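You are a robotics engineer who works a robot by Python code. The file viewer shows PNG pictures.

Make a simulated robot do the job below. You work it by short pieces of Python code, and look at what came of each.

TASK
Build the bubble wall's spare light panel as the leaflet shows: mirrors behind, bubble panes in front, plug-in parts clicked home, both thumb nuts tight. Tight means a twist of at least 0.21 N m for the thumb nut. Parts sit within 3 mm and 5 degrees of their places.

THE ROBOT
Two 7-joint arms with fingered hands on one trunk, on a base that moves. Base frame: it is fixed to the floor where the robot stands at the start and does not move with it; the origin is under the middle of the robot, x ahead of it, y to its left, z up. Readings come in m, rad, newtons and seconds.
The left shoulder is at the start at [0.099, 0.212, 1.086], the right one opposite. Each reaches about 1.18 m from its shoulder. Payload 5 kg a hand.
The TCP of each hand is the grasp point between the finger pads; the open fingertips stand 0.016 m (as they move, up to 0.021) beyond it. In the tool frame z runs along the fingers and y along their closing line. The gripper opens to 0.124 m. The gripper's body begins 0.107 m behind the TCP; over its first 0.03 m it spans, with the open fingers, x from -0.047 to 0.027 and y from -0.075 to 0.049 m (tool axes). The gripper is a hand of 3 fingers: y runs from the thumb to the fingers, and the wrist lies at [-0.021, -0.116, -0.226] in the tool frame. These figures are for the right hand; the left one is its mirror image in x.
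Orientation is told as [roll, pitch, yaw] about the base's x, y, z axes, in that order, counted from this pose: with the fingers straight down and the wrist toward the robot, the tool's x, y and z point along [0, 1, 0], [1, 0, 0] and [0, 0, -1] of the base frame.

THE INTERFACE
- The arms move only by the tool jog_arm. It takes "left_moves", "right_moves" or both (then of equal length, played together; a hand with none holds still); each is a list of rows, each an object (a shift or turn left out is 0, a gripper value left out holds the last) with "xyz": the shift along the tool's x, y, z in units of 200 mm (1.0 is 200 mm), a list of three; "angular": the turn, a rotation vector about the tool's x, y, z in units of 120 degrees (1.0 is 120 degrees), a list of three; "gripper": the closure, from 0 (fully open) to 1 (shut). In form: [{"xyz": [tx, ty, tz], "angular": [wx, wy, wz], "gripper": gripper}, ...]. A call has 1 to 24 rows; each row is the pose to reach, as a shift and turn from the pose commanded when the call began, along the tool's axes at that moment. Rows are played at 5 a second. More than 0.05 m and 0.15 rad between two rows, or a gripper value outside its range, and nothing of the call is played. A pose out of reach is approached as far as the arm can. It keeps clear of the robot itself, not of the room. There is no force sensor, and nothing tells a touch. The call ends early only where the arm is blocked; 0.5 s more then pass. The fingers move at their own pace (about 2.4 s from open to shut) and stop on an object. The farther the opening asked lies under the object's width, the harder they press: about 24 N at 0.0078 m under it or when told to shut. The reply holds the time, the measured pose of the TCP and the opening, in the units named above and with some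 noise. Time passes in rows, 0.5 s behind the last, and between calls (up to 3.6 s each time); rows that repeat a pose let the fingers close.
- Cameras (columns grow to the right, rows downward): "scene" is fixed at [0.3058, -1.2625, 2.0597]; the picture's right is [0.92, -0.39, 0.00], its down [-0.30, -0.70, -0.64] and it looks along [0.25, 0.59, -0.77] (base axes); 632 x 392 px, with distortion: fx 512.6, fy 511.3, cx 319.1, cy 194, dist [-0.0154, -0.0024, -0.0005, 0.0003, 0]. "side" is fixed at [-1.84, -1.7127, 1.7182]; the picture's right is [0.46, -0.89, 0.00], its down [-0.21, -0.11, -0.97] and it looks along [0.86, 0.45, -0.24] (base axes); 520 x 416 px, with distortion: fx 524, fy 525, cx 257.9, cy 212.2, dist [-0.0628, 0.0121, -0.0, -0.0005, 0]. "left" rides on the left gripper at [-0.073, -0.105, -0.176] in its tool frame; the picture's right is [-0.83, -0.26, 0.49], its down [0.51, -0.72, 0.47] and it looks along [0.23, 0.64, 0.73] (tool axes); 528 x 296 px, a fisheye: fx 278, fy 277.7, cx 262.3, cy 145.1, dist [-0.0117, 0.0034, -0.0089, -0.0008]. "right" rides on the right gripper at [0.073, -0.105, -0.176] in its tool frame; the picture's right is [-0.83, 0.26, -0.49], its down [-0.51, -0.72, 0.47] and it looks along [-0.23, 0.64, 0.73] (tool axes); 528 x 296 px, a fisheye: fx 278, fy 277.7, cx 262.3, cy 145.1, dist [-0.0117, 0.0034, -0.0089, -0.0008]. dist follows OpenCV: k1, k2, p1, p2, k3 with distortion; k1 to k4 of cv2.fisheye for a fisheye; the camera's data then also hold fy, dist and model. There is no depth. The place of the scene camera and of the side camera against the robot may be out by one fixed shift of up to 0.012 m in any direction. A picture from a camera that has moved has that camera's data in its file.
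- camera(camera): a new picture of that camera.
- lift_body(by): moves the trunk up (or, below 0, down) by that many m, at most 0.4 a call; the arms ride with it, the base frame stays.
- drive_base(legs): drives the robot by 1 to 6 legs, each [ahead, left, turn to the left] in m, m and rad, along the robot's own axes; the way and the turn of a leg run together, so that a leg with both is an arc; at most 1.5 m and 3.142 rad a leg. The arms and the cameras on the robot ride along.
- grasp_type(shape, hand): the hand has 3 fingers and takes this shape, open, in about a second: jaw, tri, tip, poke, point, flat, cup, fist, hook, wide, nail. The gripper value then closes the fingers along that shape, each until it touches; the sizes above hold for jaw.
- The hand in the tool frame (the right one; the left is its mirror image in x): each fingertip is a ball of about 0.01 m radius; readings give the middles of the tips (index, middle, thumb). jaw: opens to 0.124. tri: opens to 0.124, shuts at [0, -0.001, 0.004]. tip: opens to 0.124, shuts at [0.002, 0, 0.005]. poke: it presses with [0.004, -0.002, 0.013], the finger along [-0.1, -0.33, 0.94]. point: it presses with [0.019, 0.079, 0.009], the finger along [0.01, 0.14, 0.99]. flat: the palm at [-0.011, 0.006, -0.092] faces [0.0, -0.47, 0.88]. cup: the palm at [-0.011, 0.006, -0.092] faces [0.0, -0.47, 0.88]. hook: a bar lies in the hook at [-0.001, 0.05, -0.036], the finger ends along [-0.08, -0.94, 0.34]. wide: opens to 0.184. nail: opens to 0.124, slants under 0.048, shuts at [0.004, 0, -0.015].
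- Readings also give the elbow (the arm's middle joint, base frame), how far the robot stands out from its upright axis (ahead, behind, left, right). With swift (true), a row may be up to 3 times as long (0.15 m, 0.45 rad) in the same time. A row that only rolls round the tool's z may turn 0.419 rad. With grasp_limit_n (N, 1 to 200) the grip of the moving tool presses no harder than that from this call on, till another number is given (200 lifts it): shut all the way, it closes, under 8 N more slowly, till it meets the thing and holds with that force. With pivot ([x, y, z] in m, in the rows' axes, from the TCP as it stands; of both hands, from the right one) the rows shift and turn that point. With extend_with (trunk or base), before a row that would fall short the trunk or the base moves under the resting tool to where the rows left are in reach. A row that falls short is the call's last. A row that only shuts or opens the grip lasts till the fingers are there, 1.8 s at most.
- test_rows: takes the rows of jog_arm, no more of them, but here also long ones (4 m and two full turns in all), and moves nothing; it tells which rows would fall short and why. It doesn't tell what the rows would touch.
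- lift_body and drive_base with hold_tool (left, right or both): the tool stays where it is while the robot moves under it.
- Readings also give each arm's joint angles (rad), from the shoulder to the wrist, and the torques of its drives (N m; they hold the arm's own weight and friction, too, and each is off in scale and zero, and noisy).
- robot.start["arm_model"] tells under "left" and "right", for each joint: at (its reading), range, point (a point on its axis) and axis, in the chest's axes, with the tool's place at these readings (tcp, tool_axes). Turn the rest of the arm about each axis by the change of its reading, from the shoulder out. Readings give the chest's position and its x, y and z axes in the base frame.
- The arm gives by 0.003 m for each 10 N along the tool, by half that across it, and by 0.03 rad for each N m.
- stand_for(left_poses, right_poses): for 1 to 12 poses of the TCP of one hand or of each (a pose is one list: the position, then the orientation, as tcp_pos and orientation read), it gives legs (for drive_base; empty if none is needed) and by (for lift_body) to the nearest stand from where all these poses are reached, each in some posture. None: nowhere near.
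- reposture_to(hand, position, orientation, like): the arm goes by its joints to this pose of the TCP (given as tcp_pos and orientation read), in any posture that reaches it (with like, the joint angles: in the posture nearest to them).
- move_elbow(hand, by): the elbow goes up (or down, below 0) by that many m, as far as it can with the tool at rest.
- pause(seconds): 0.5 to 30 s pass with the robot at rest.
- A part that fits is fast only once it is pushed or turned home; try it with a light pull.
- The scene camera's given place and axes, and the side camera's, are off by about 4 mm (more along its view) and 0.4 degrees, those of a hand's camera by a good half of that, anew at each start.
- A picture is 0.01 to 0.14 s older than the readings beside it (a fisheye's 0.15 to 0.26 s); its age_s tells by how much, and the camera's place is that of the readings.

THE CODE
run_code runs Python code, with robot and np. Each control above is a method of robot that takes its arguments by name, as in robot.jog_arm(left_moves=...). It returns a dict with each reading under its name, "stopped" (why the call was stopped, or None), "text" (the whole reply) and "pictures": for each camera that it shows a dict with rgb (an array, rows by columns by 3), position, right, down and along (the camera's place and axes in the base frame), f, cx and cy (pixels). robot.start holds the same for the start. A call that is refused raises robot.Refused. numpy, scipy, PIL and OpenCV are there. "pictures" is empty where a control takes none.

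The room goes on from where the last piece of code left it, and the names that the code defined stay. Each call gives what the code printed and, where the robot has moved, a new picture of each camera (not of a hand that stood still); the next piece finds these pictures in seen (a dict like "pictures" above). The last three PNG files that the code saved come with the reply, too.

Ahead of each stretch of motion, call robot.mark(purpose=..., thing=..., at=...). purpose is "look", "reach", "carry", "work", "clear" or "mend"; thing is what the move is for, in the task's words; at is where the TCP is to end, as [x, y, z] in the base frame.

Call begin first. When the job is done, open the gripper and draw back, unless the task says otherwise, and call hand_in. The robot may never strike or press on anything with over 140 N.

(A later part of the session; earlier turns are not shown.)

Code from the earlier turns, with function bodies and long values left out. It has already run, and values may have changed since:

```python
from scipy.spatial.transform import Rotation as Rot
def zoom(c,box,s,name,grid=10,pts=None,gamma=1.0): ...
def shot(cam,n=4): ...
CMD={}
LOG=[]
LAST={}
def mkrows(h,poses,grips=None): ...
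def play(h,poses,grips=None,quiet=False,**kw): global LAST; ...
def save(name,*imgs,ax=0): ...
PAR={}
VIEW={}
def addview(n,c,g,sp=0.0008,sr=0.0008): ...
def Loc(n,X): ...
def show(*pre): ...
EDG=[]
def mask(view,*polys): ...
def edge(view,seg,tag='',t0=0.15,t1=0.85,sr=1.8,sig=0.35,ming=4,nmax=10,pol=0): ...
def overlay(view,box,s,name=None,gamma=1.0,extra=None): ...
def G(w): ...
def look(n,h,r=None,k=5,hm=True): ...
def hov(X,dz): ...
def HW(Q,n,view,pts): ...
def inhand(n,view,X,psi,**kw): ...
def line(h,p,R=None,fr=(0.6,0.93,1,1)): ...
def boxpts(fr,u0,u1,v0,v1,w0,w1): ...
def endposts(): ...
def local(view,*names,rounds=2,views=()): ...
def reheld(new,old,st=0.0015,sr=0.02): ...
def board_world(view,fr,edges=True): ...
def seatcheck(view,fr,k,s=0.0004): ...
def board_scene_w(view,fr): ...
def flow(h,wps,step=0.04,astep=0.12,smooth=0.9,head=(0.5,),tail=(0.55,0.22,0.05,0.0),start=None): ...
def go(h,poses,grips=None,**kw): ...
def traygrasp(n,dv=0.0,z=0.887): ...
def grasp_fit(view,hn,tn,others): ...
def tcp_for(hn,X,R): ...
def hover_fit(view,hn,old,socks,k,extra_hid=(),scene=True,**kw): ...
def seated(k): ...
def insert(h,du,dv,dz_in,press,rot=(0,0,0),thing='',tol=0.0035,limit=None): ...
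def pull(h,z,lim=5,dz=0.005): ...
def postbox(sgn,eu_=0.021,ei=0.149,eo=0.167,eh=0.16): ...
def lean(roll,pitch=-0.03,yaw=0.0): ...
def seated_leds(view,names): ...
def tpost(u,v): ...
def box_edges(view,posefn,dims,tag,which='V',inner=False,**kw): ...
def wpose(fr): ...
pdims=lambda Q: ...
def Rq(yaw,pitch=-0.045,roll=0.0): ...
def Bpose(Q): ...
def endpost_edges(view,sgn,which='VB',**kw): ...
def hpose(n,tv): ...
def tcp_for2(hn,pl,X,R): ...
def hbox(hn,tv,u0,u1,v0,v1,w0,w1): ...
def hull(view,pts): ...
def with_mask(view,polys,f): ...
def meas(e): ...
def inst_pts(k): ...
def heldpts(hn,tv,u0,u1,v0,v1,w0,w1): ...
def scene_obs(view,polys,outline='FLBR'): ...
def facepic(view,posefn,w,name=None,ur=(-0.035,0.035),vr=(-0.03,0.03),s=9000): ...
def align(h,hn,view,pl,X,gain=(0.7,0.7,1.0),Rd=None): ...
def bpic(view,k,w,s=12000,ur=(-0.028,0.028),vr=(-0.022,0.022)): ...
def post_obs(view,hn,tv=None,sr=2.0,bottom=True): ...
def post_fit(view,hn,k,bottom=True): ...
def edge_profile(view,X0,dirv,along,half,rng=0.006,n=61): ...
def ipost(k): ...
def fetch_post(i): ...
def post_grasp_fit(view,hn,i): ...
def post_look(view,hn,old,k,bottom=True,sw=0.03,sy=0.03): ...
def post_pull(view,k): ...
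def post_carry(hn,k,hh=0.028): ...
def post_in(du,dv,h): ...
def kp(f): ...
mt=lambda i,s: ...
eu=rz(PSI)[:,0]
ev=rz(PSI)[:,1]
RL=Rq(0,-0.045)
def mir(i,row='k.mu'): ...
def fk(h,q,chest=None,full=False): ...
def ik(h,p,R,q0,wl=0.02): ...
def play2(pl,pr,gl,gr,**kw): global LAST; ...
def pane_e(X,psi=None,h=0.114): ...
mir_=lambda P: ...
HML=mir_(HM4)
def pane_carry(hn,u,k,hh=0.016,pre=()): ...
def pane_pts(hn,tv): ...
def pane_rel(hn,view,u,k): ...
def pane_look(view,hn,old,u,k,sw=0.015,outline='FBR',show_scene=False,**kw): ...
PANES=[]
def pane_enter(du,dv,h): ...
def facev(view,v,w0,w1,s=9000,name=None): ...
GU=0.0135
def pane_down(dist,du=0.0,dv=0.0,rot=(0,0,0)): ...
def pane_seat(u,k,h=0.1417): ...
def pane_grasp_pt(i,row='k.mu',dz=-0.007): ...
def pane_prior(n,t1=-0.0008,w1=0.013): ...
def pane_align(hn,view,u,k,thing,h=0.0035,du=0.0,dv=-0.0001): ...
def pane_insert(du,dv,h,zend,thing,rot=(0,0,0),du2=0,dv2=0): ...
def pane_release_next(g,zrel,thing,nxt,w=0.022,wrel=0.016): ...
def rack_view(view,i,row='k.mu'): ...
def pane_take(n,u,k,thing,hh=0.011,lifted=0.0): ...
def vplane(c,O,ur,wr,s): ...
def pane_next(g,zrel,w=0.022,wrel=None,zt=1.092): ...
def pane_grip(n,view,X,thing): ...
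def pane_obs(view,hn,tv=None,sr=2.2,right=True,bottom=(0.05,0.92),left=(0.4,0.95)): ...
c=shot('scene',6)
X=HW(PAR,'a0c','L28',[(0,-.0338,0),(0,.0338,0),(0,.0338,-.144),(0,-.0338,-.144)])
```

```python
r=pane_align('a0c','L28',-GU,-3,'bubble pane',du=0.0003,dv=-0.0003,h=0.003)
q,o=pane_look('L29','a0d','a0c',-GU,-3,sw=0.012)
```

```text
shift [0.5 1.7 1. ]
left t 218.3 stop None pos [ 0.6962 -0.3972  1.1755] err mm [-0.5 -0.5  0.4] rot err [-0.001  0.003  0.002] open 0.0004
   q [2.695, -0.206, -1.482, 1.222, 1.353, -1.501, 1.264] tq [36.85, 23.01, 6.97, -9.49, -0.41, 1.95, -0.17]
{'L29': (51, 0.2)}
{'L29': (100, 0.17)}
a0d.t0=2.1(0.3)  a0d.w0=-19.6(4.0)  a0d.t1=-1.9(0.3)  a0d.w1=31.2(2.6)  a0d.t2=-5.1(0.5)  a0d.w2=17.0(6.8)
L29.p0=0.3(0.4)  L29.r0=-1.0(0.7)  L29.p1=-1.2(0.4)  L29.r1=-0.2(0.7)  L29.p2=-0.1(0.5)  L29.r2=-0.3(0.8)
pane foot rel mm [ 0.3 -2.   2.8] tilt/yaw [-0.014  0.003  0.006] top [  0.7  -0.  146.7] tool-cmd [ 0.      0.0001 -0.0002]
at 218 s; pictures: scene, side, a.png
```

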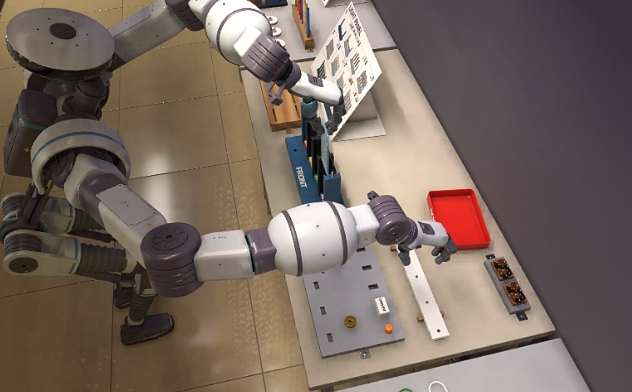

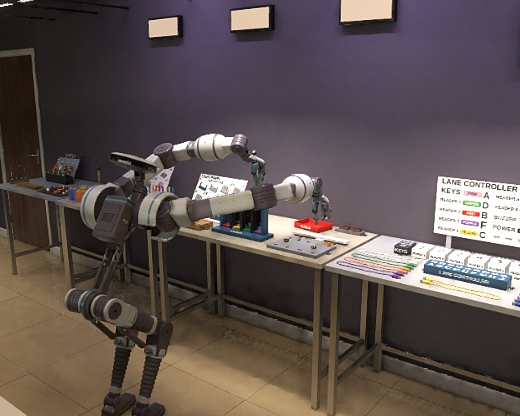

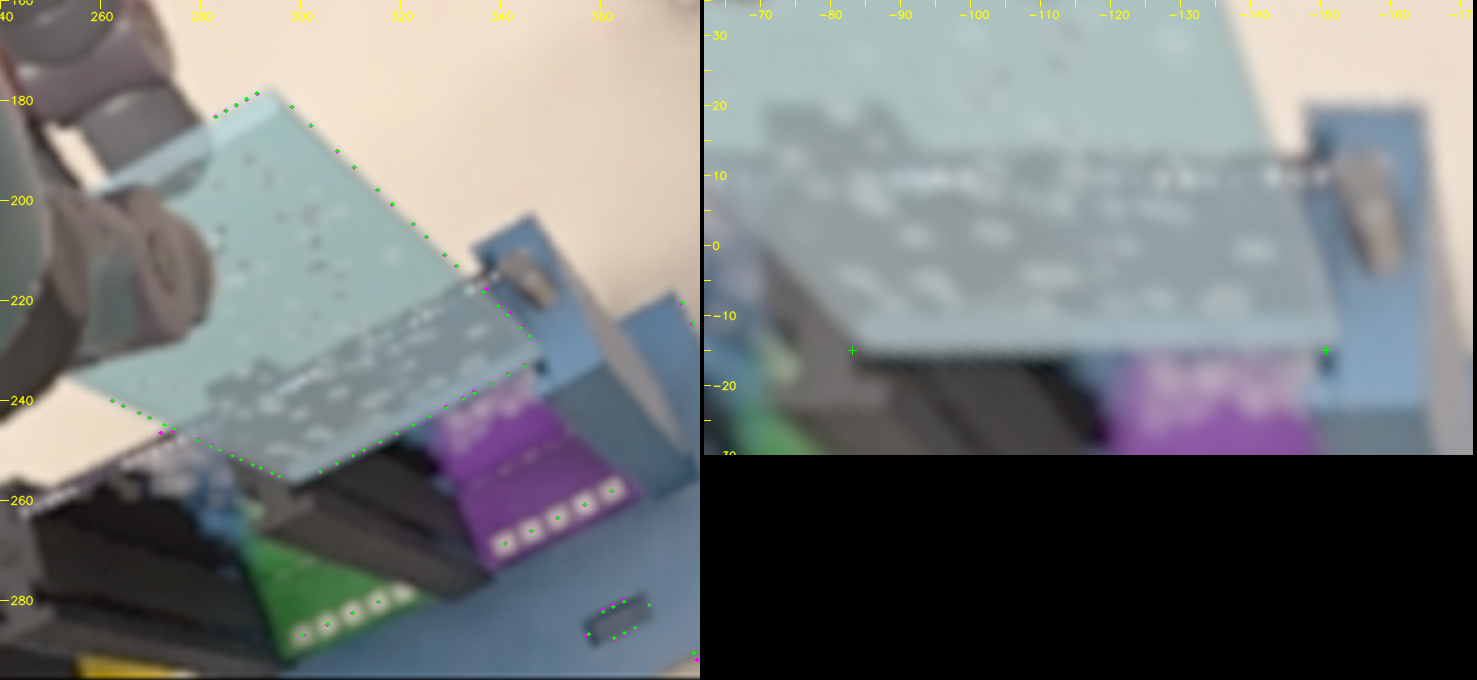

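```python
PV=np.array([0.003,-0.001,0.004])
def glass_down_path(zpiv,du=0.0,dv=0.0,pitch=-0.40,roll=0.0,start=None):
    p0,Rc=start or CMD['left'];c0=p0+Rc@PV;c1=c0+du*eu+dv*ev
    R1=Rot.from_rotvec(eu*roll).as_matrix()@Rc;Rn=Rq(0,pitch,0)
    w=Rot.from_matrix(Rn@RL.T).as_rotvec();R2=Rot.from_rotvec(w).as_matrix()@R1
    at=lambda z:np.r_[c1[:2],z]
    f=flow('left',[(at(c0[2]-0.045),R1),(at(zpiv+0.014),R2),(at(zpiv),R2,0.3)],step=0.018,astep=0.085,head=(0.4,),tail=(0.6,0.3,0,0),start=(c0,Rc))
    return [(c-R@PV,R) for c,R in f]
st=(hov(CMD['left'][0],-0.011),CMD['left'][1])
ps=glass_down_path(1.0226+0.006,start=st,dv=-0.0012,roll=0.008)
print(len(ps));print(robot.test_rows(left_moves=mkrows('left',ps))['text'][:600])
for p,R in ps: print(np.round(Loc('B',p+R@PV),4),np.round(R[:,2]@eu,3))
```

```text
13
every row is in reach
left fingertips at the last pose, as now bent (base frame): [[0.703, -0.407, 1.032], [0.707, -0.385, 1.032], [0.685, -0.397, 1.025]]
[-0.0113 -0.1164  0.2797] 0.072
[-0.0113 -0.1169  0.2618] 0.072
[-0.0113 -0.1173  0.244 ] 0.089
[-0.0113 -0.1174  0.2265] 0.148
[-0.0113 -0.1174  0.2092] 0.231
[-0.0113 -0.1174  0.1919] 0.312
[-0.0113 -0.1174  0.1761] 0.382
[-0.0113 -0.1174  0.166 ] 0.413
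[-0.0113 -0.1174  0.1603] 0.415
[-0.0113 -0.1174  0.1571] 0.415
[-0.0113 -0.1174  0.1555] 0.415
[-0.0113 -0.1174  0.1555] 0.415
[-0.0113 -0.1174  0.1555] 0.415
at 218 s; pictures: scene, side
```

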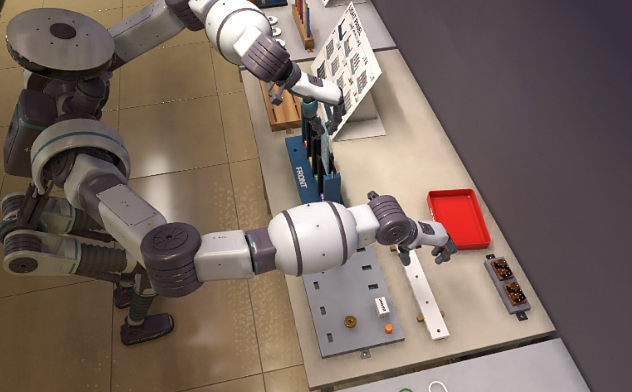

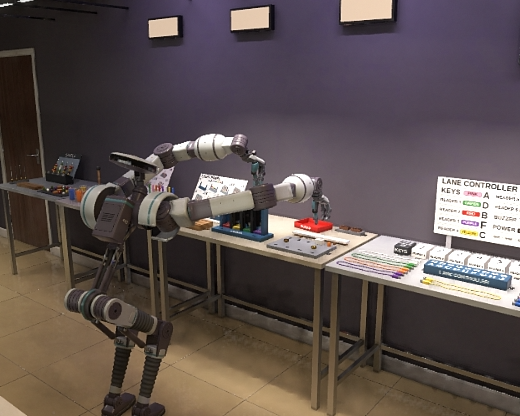

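```python
PV=np.array([0.003,-0.0018,0.004])
p0=CMD['left'][0];robot.mark(purpose='carry',thing='bubble pane',at=[float(p0[0]),float(p0[1]),1.031])
if pane_enter(-0.0001,0.0021,0.0028):
    ps=glass_down_path(1.0226+0.006,du=-0.0006,dv=-0.0018,roll=0.010)
    r=play('left',ps);print(r['left_fingertips'])
look('L30','left',hm=False);c=shot('scene',6);addview('S57',c,'scene')
save('a.png',overlay('L30',(220,140,400,296),5,gamma=0.6,extra=pane_seat(-GU,-3,0.145)),zoom(VIEW['S57'],(300,125,360,185),13,None,20,gamma=0.7),ax=1)
```

```text
left t 219.8 stop None pos [ 0.6958 -0.3946  1.1659] err mm [-1.2  0.   1.6] rot err [-0.001  0.003  0.002] open 0.0004
   q [2.691, -0.195, -1.499, 1.248, 1.354, -1.487, 1.283] tq [37.6, 23.35, 7.22, -11.31, -0.74, 1.79, -0.02]
z err 0.0015982334797604025
left t 222.5 stop None pos [ 0.6909 -0.3955  1.0338] err mm [-3.7  0.5  0.9] rot err [-0.     0.005  0.002] open 0.0011
   q [2.471, -0.164, -1.6, 1.604, 0.771, -1.539, 1.623] tq [39.68, 16.33, 9.9, -10.55, -1.32, 0.52, 0.18]
[[-0.0091, 0.0101, 0.0049], [0.0162, 0.0109, 0.0053], [-0.002, -0.0097, 0.0025]]
at 223 s; pictures: scene, left, side, a.png
```

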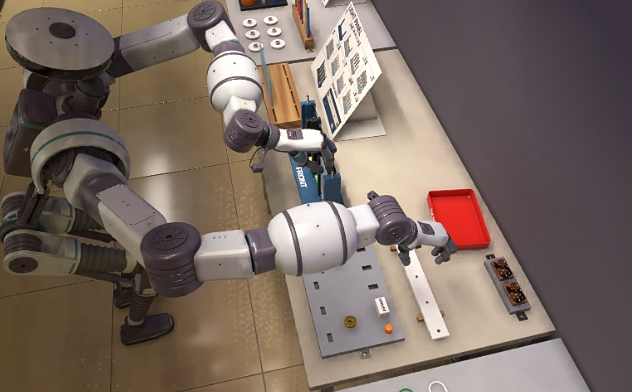

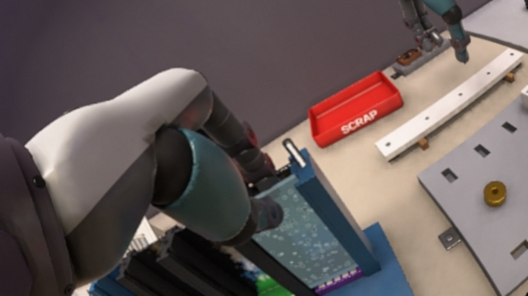

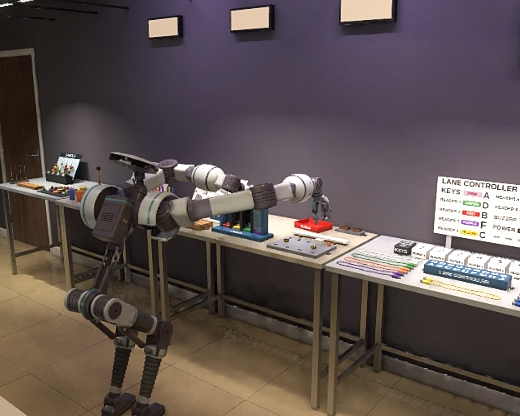

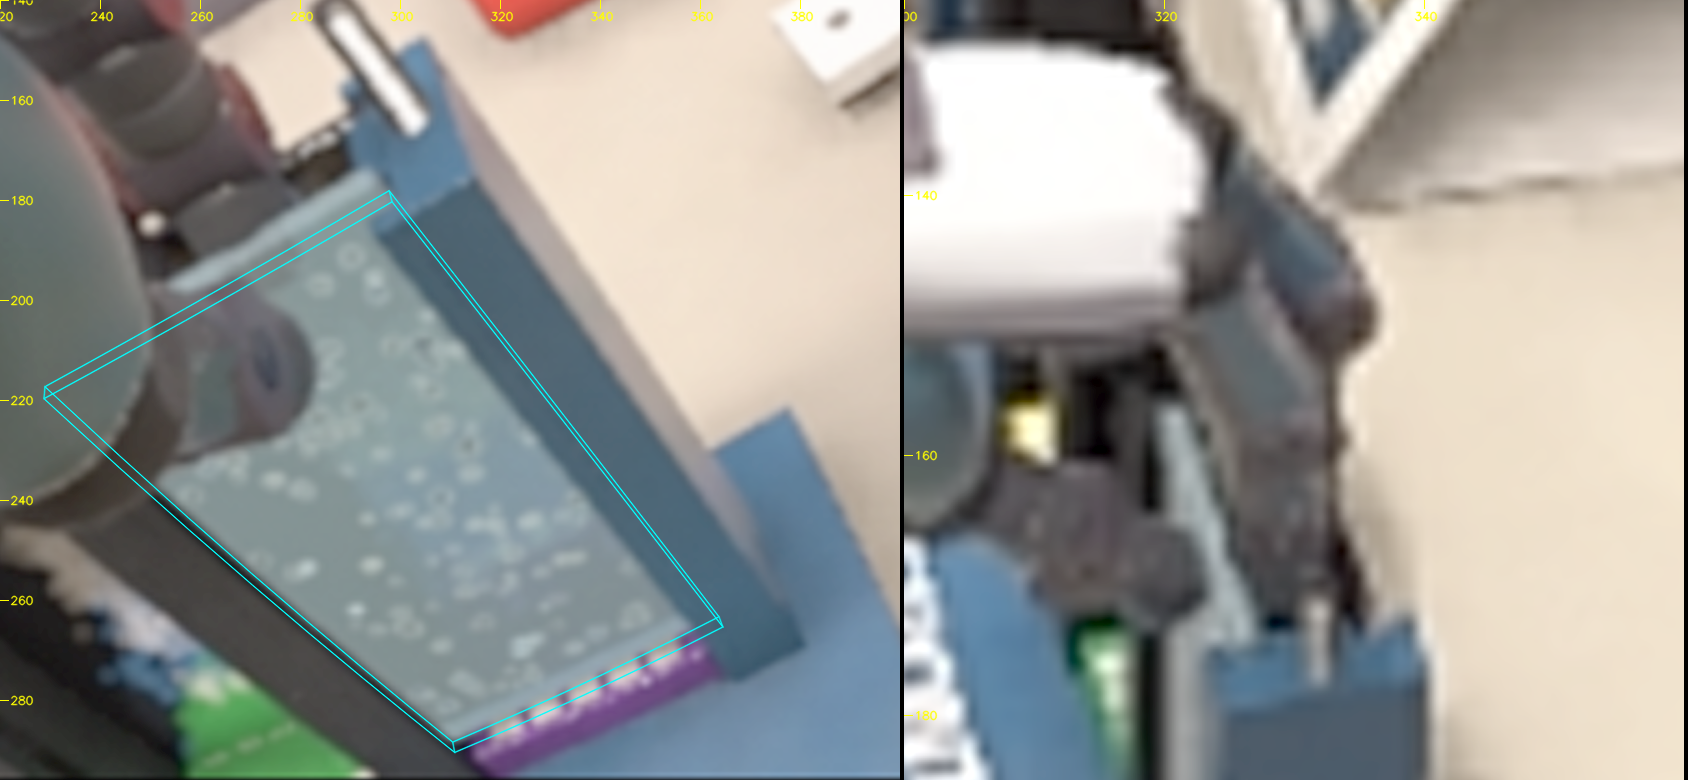

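```python
p0,Rc=CMD['left'];robot.mark(purpose='carry',thing='bubble pane',at=[float(p0[0]),float(p0[1]),float(p0[2]-0.007)])
r=play('left',line('left',hov(p0,-0.0075),fr=(0.4,0.8,1,1)));print(r['left_fingertips'])
look('L31','left',hm=False);c=shot('scene',6);addview('S58',c,'scene')
save('a.png',overlay('L31',(220,140,400,296),5,gamma=0.6,extra=pane_seat(-GU,-3,0.145)),zoom(VIEW['S58'],(300,125,360,185),13,None,20,gamma=0.7),ax=1)
```

```text
left t 223.4 stop None pos [ 0.6934 -0.3971  1.0276] err mm [-1.2 -1.1  2.2] rot err [-0.001  0.     0.003] open 0.0023
   q [2.463, -0.164, -1.607, 1.607, 0.759, -1.536, 1.628] tq [35.24, 16.32, 7.34, -8.51, -0.49, 0.24, 0.06]
[[-0.0091, 0.0101, 0.0049], [0.015, 0.0098, 0.0053], [-0.001, -0.0113, 0.0036]]
at 223 s; pictures: scene, left, side, a.png
```

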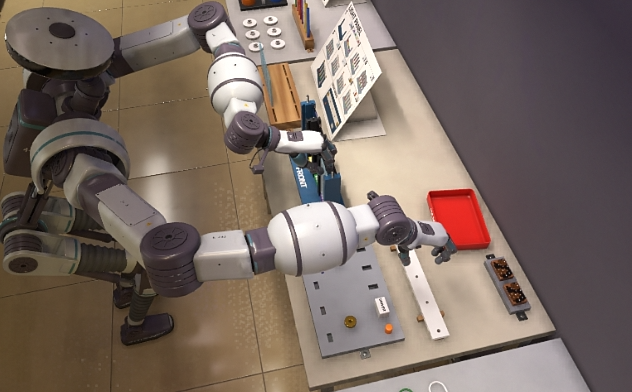

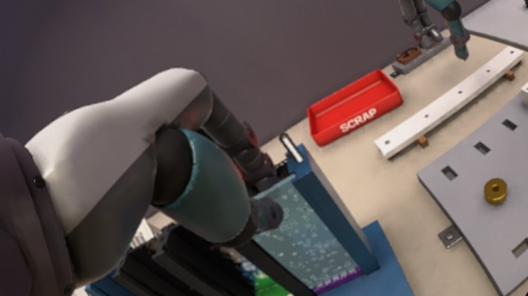

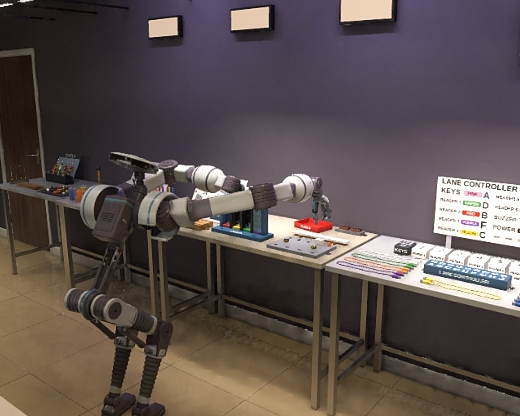

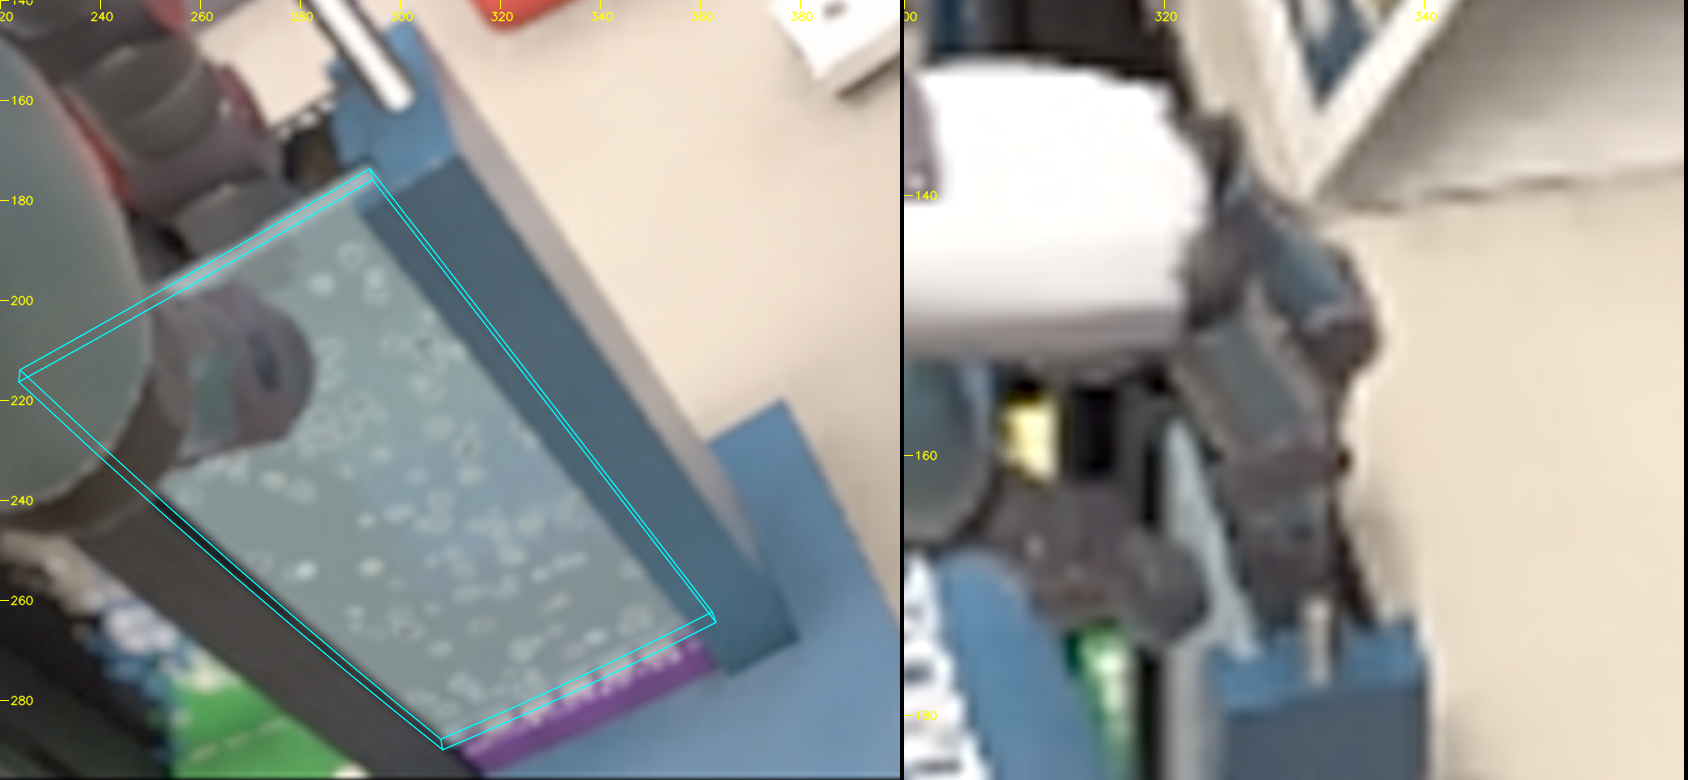

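```python
PANES.append((-GU,-3))
def glass_release_next(g,zrel,nxt='bubble pane',w=0.022,wrel=0.010):
    ps,gr=pane_next(g,zrel,w)
    robot.mark(purpose='clear',thing='bubble pane',at=[float(x) for x in ps[1][0]])
    r=play('left',ps[:2],[None,G(wrel)])
    robot.mark(purpose='reach',thing=nxt,at=[float(x) for x in g])
    gr[2:5]=[G(wrel)]*3
    return go('left',ps[2:],gr[2:])
r=glass_release_next(pane_grasp_pt(1,'k.gu',-0.0045)+0.0015*eu,1.028)
rack_view('L32',1,'k.gu')
```

```text
rows 21
left t 224.8 stop None pos [ 0.6922 -0.3956  1.029 ] err mm [-2.4  0.4  1. ] rot err [-0.001  0.     0.004] open 0.0093
   q [2.464, -0.164, -1.606, 1.607, 0.759, -1.539, 1.628] tq [38.12, 14.1, 9.36, -9.42, -0.84, 0.85, 0.15]
left t 229.1 stop None pos [0.7058 0.0986 0.9943] err mm [-1.3  0.5 -0.6] rot err [-0.001  0.     0.001] open 0.0242
   q [2.34, 0.86, -1.443, 2.133, 1.157, -1.407, 1.119] tq [32.56, 4.04, 9.01, -6.37, -0.28, 2.04, 0.07]
at 229 s; pictures: scene, left, side, a.png
```

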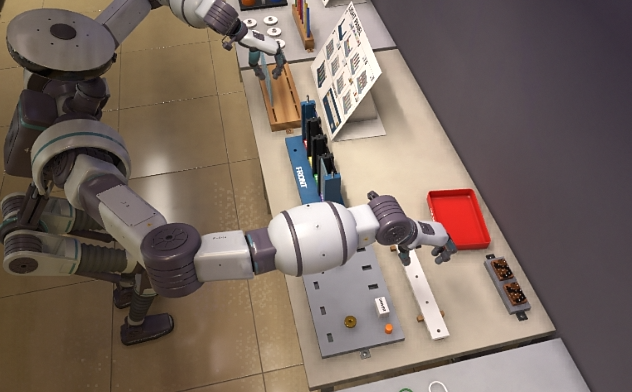

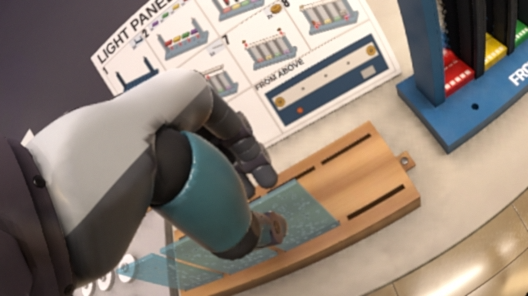

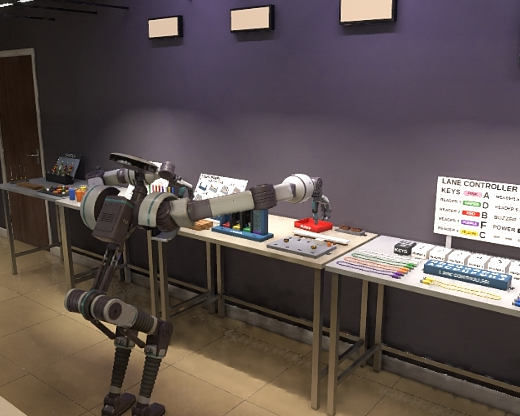

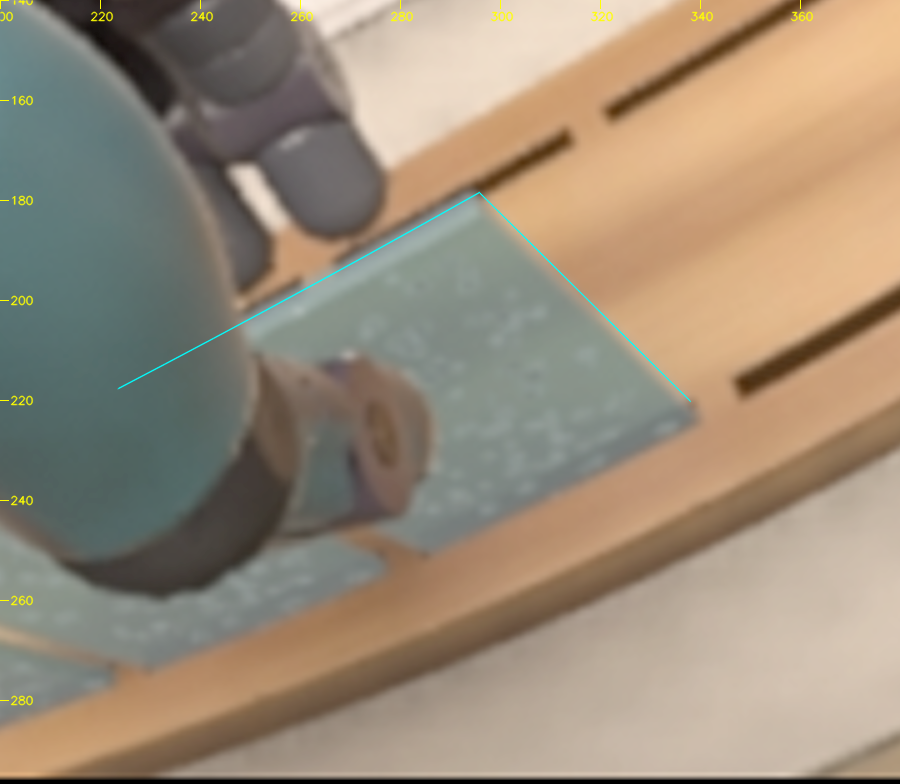

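```python
r=pane_grip('a1','L33',mir(1,'k.gu'),'bubble pane')
assert r['left_opening']<0.005
pane_prior('a1',-0.0014,0.022)
ps,tp=pane_take('a1',-GU,-1,'bubble pane',hh=0.009)
robot.mark(purpose='carry',thing='bubble pane',at=[float(x) for x in tp])
assert len(ps)<=24
r=go('left',ps)
q,o=pane_look('L34','a1b','a1',-GU,-1)
```

```text
du 0.0005090666308782824
left t 231.4 stop None pos [0.7069 0.0966 0.9942] err mm [-0.7 -1.4 -0.7] rot err [-0.001  0.     0.001] open 0.0011
   q [2.34, 0.857, -1.443, 2.131, 1.157, -1.407, 1.121] tq [34.09, 3.32, 9.85, -7.05, -0.36, 2.12, 0.17]
t [3.3, -2.3, -5.3] [[-0.0091, 0.0091, 0.0044], [0.016, 0.009, 0.0047], [-0.0006, -0.0111, 0.0029]]
rows 24 0.04
left t 236.3 stop None pos [ 0.7125 -0.3232  1.1807] err mm [ 0.1 -2.2 -0.1] rot err [-0.001  0.     0.001] open 0.0013
   q [2.679, -0.056, -1.47, 1.354, 1.37, -1.524, 1.255] tq [37.75, 19.45, 7.61, -11.27, -0.58, 1.87, -0.04]
{'L34': (54, 0.2)}
{'L34': (101, 0.19)}
a1b.t0=2.5(0.3)  a1b.w0=-10.3(4.5)  a1b.t1=-1.1(0.4)  a1b.w1=19.9(2.8)  a1b.t2=-5.5(0.5)  a1b.w2=23.4(7.5)
L34.p0=0.3(0.4)  L34.r0=0.1(0.7)  L34.p1=-0.0(0.4)  L34.r1=-0.3(0.7)  L34.p2=0.2(0.5)  L34.r2=-0.1(0.8)
pane foot rel mm [ 1.7 -2.7  9.8] tilt/yaw [-0.009  0.02   0.028] top [  4.6  -1.3 153.8] tool-cmd [ 0.0009 -0.001   0.0006]
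at 236 s; pictures: scene, left, side, a.png
```

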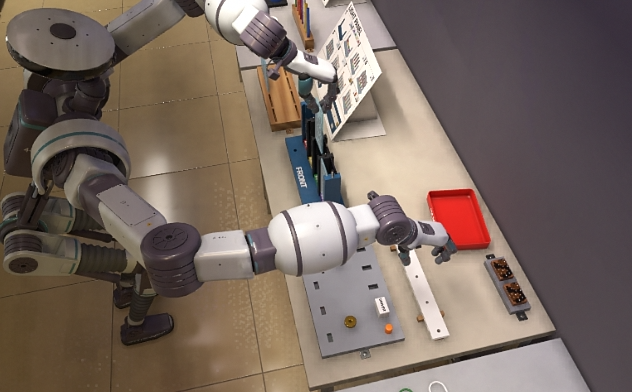

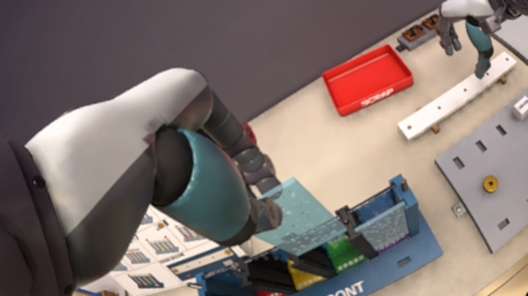

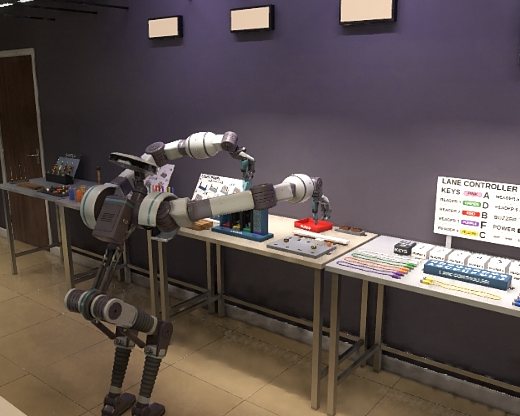

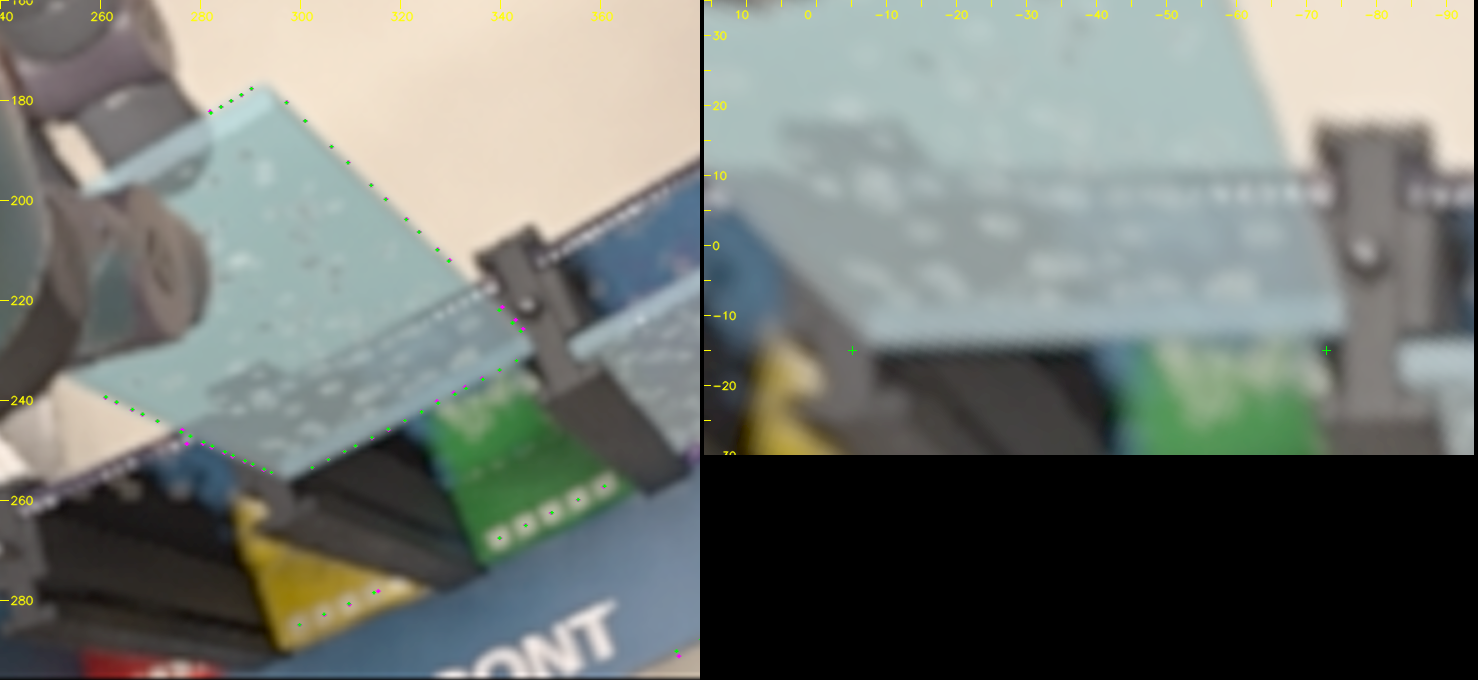

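```python
r=pane_align('a1b','L34',-GU,-1,'bubble pane',du=0.0006,dv=-0.0008,h=0.004)
q,o=pane_look('L35','a1c','a1b',-GU,-1,sw=0.012)
```

```text
shift [-3.1  1.  -5.8]
left t 237.2 stop None pos [ 0.71   -0.3191  1.1745] err mm [ 0.5  0.4 -0.5] rot err [ 0.002  0.002 -0.003] open 0.0013
   q [2.674, -0.044, -1.473, 1.388, 1.354, -1.513, 1.255] tq [39.78, 17.26, 10.02, -10.5, -0.4, 1.59, 0.06]
{'L35': (54, 0.26)}
{'L35': (104, 0.22)}
a1c.t0=2.5(0.3)  a1c.w0=-12.8(4.1)  a1c.t1=-1.3(0.3)  a1c.w1=20.1(3.0)  a1c.t2=-5.5(0.5)  a1c.w2=28.4(7.2)
L35.p0=-0.2(0.4)  L35.r0=-0.5(0.7)  L35.p1=-0.6(0.4)  L35.r1=0.2(0.7)  L35.p2=-0.0(0.5)  L35.r2=-0.0(0.8)
pane foot rel mm [0.2 0.5 3.5] tilt/yaw [-0.005  0.007  0.01 ] top [  1.2   1.2 147.5] tool-cmd [0.0011 0.0005 0.0001]
at 237 s; pictures: scene, left, side, a.png
```

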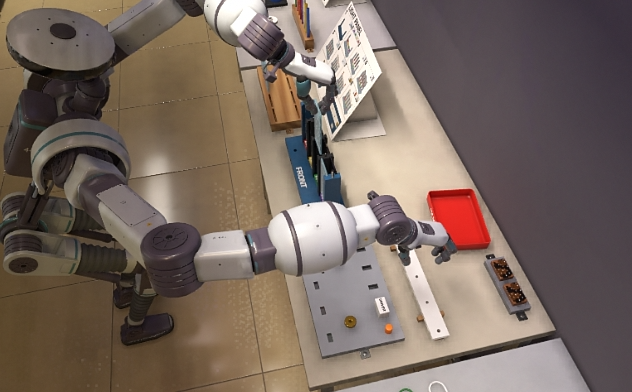

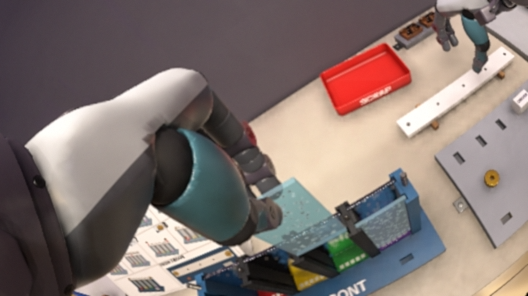

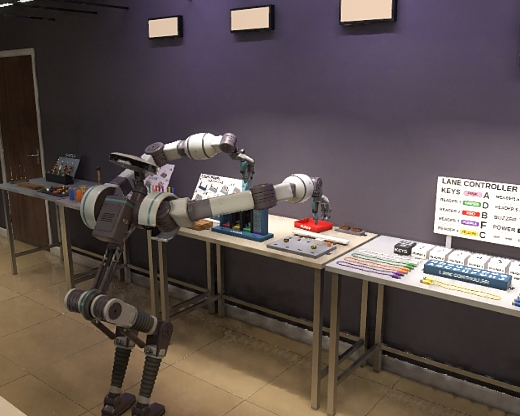

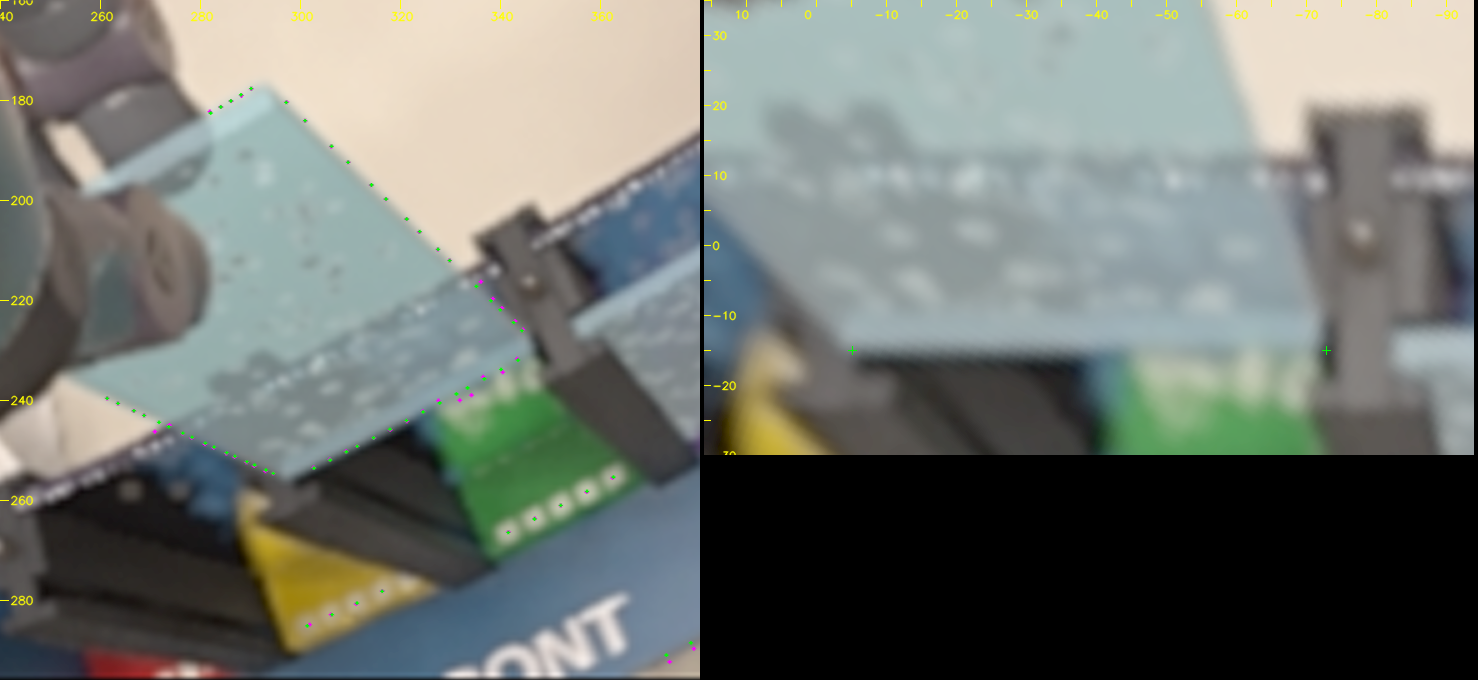

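```python
def glass_insert(hn,du,dv,h,k,view,du2=0,dv2=0,roll=0):
    p0=CMD['left'][0];zp=1.0217+(PAR[hn+'.t2']+0.0051)
    robot.mark(purpose='carry',thing='bubble pane',at=[float(p0[0]),float(p0[1]),1.027])
    if pane_enter(du,dv,h):
        r=play('left',glass_down_path(zp,du=du2,dv=dv2,roll=roll));print(r['left_fingertips'])
    else: print('CAUGHT')
    look(view,'left',hm=False)
    save('a.png',overlay(view,(220,140,400,296),5,gamma=0.6,extra=pane_seat(-GU,k,0.145)))
glass_insert('a1c',0.0002,-0.0003,0.0035,-1,'L36',dv2=-0.0005,roll=0.004)
```

```text
left t 238.9 stop None pos [ 0.7097 -0.3203  1.1633] err mm [ 0.  -0.5 -0.2] rot err [-0.     0.002 -0.004] open 0.0013
   q [2.66, -0.042, -1.478, 1.403, 1.342, -1.508, 1.269] tq [40.33, 15.81, 8.84, -10.58, -0.45, 1.79, -0.04]
z err -0.00023938413861324115
left t 241.8 stop None pos [ 0.7061 -0.3196  1.0263] err mm [-2.   0.5  0.7] rot err [-0.001  0.004 -0.001] open 0.0018
   q [2.587, -0.009, -1.719, 1.765, 0.859, -1.419, 1.712] tq [34.79, 18.45, 4.76, -9.31, -0.67, -0.11, 0.11]
[[-0.009, 0.0114, 0.006], [0.0152, 0.0097, 0.0049], [0.0006, -0.0096, 0.0023]]
at 242 s; pictures: scene, left, side, a.png
```

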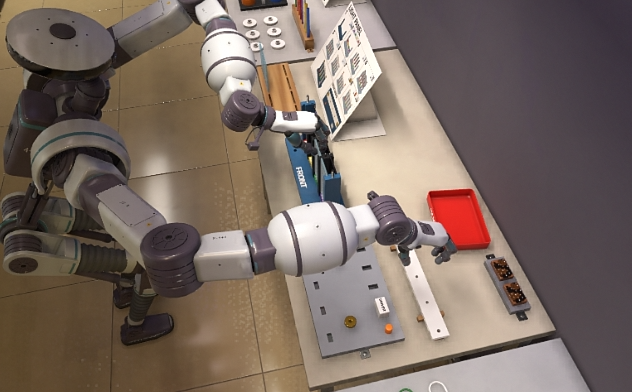

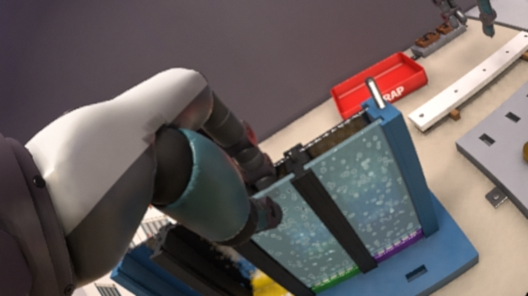

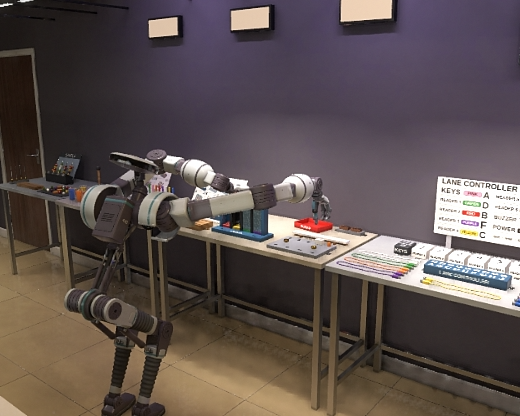

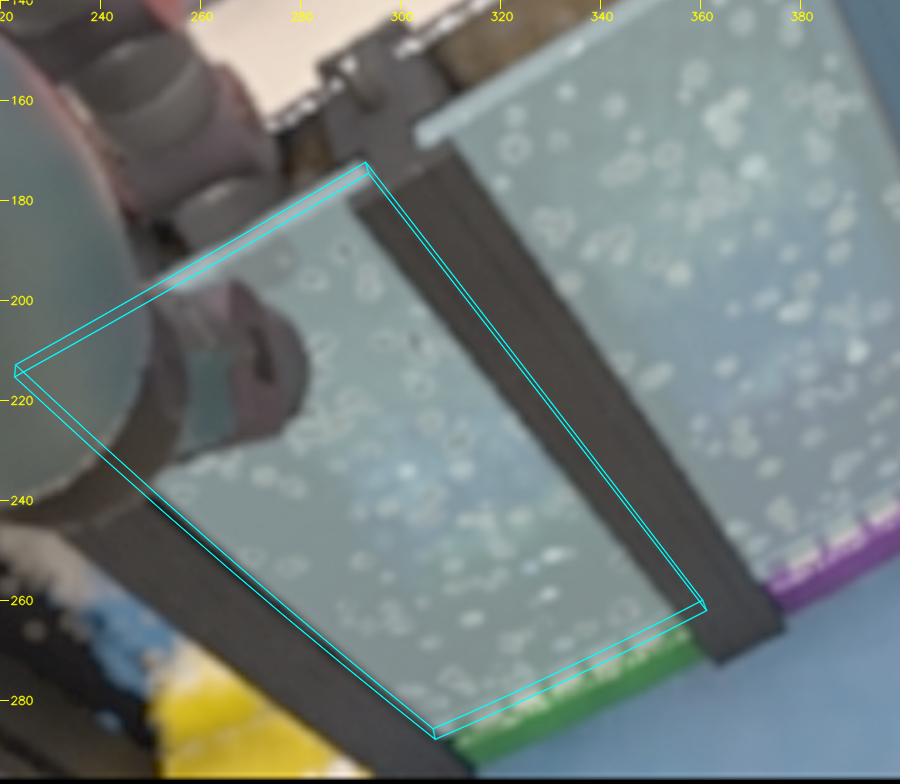

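```python
PANES.append((-GU,-1))
r=glass_release_next(pane_grasp_pt(2,'k.gu',-0.0045)+0.0015*eu,1.027)
rack_view('L37',2,'k.gu')
```

```text
rows 21
left t 243.5 stop None pos [ 0.7069 -0.3191  1.0275] err mm [-1.2  1.   0.5] rot err [-0.     0.001 -0.002] open 0.0094
   q [2.588, -0.007, -1.719, 1.766, 0.855, -1.421, 1.714] tq [35.35, 18.93, 7.18, -12.65, -1.08, 0.71, -0.05]
left t 247.8 stop None pos [0.7191 0.1742 0.9964] err mm [-1.9 -2.2  1.5] rot err [ 0.001 -0.003  0.004] open 0.0222
   q [2.477, 1.005, -1.62, 2.115, 1.223, -1.257, 1.009] tq [32.15, -3.21, 9.97, -7.82, -0.19, 1.97, -0.03]
at 248 s; pictures: scene, left, side, a.png
```

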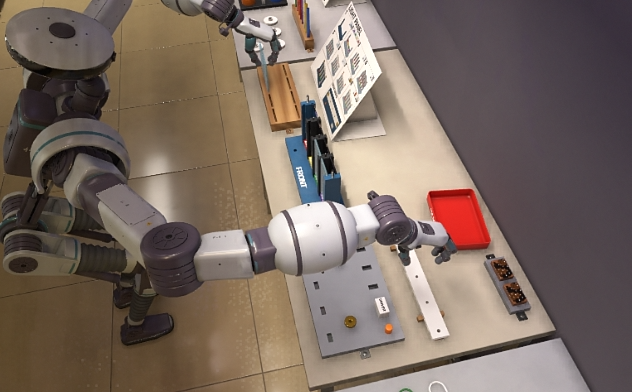

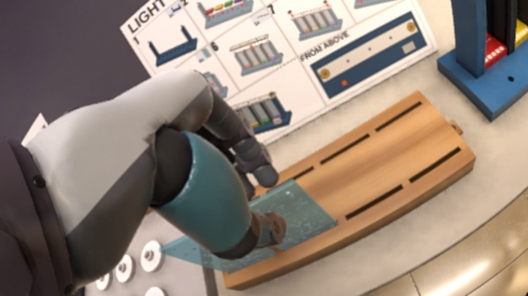

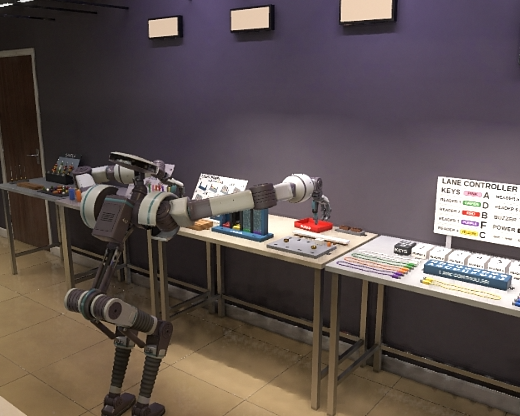

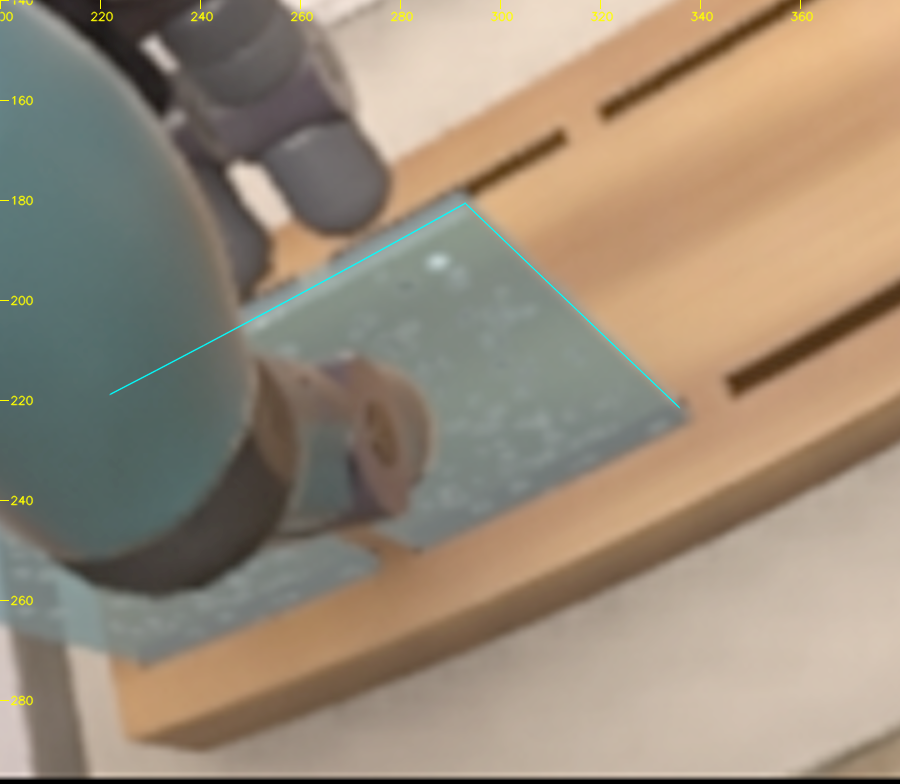

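```python
def pane_grip(n,view,X,thing):
    p0,Rc=CMD['left'];robot.mark(purpose='reach',thing=thing,at=[float(x) for x in p0])
    d=X+0.0012*eu-0.003*ev+[0,0,-0.005]-np.array(LAST['left_tcp_pos']);d=np.clip(d,-0.003,0.003)*0.8;print('d',d)
    pc=p0+d
    r=play('left',[(pc,Rc)]*3,[G(0.014),1,1],grasp_limit_n=12)
    look(view,'left',hm=False);mask(view,HML);inhand(n,view,X,PAR['K.psi'],st=0.001,sr=0.02)
    print('t',[round(PAR[f'{n}.t{k}']*1e3,1) for k in range(3)],r['left_fingertips']);return r
r=pane_grip('a2','L38',mir(2,'k.gu'),'bubble pane')
assert r['left_opening']<0.005 and PAR['a2.t2']<-0.003
pane_prior('a2',-0.0013,0.020)
ps,tp=pane_take('a2',-GU,1,'bubble pane',hh=0.009)
robot.mark(purpose='carry',thing='bubble pane',at=[float(x) for x in tp])
assert len(ps)<=24
r=go('left',ps)
q,o=pane_look('L39','a2b','a2',-GU,1)
```

```text
d [ 0.0008  0.0019 -0.0016]
left t 249.8 stop None pos [0.7207 0.1783 0.9946] err mm [-1.1  0.   1.2] rot err [ 0.001 -0.003  0.004] open 0.0016
   q [2.473, 1.011, -1.62, 2.112, 1.22, -1.251, 1.002] tq [31.43, -0.82, 10.46, -7.18, -0.11, 1.85, 0.05]
t [0.6, -1.3, -5.5] [[-0.0092, 0.0081, 0.0047], [0.0156, 0.0088, 0.0036], [-0.0002, -0.0116, 0.0022]]
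rows 24 0.04
left t 254.7 stop None pos [ 0.7257 -0.2429  1.181 ] err mm [-1.1 -1.6  0.3] rot err [ 0.001 -0.003  0.004] open 0.0009
   q [2.649, 0.103, -1.447, 1.497, 1.353, -1.543, 1.234] tq [40.37, 14.43, 8.7, -11.44, -0.47, 1.95, -0.07]
{'L39': (54, 0.21)}
{'L39': (92, 0.31)}
a2b.t0=1.0(0.3)  a2b.w0=2.4(5.5)  a2b.t1=-2.5(0.4)  a2b.w1=9.7(2.7)  a2b.t2=-5.4(0.5)  a2b.w2=6.6(8.3)
L39.p0=0.5(0.4)  L39.r0=-0.1(0.7)  L39.p1=-0.1(0.4)  L39.r1=-0.4(0.7)  L39.p2=0.1(0.5)  L39.r2=-0.2(0.7)
pane foot rel mm [1.1 1.  9.9] tilt/yaw [0.004 0.01  0.01 ] top [  2.5   0.5 153.8] tool-cmd [ 0.0003 -0.0006  0.0011]
at 255 s; pictures: scene, left, side, a.png
```

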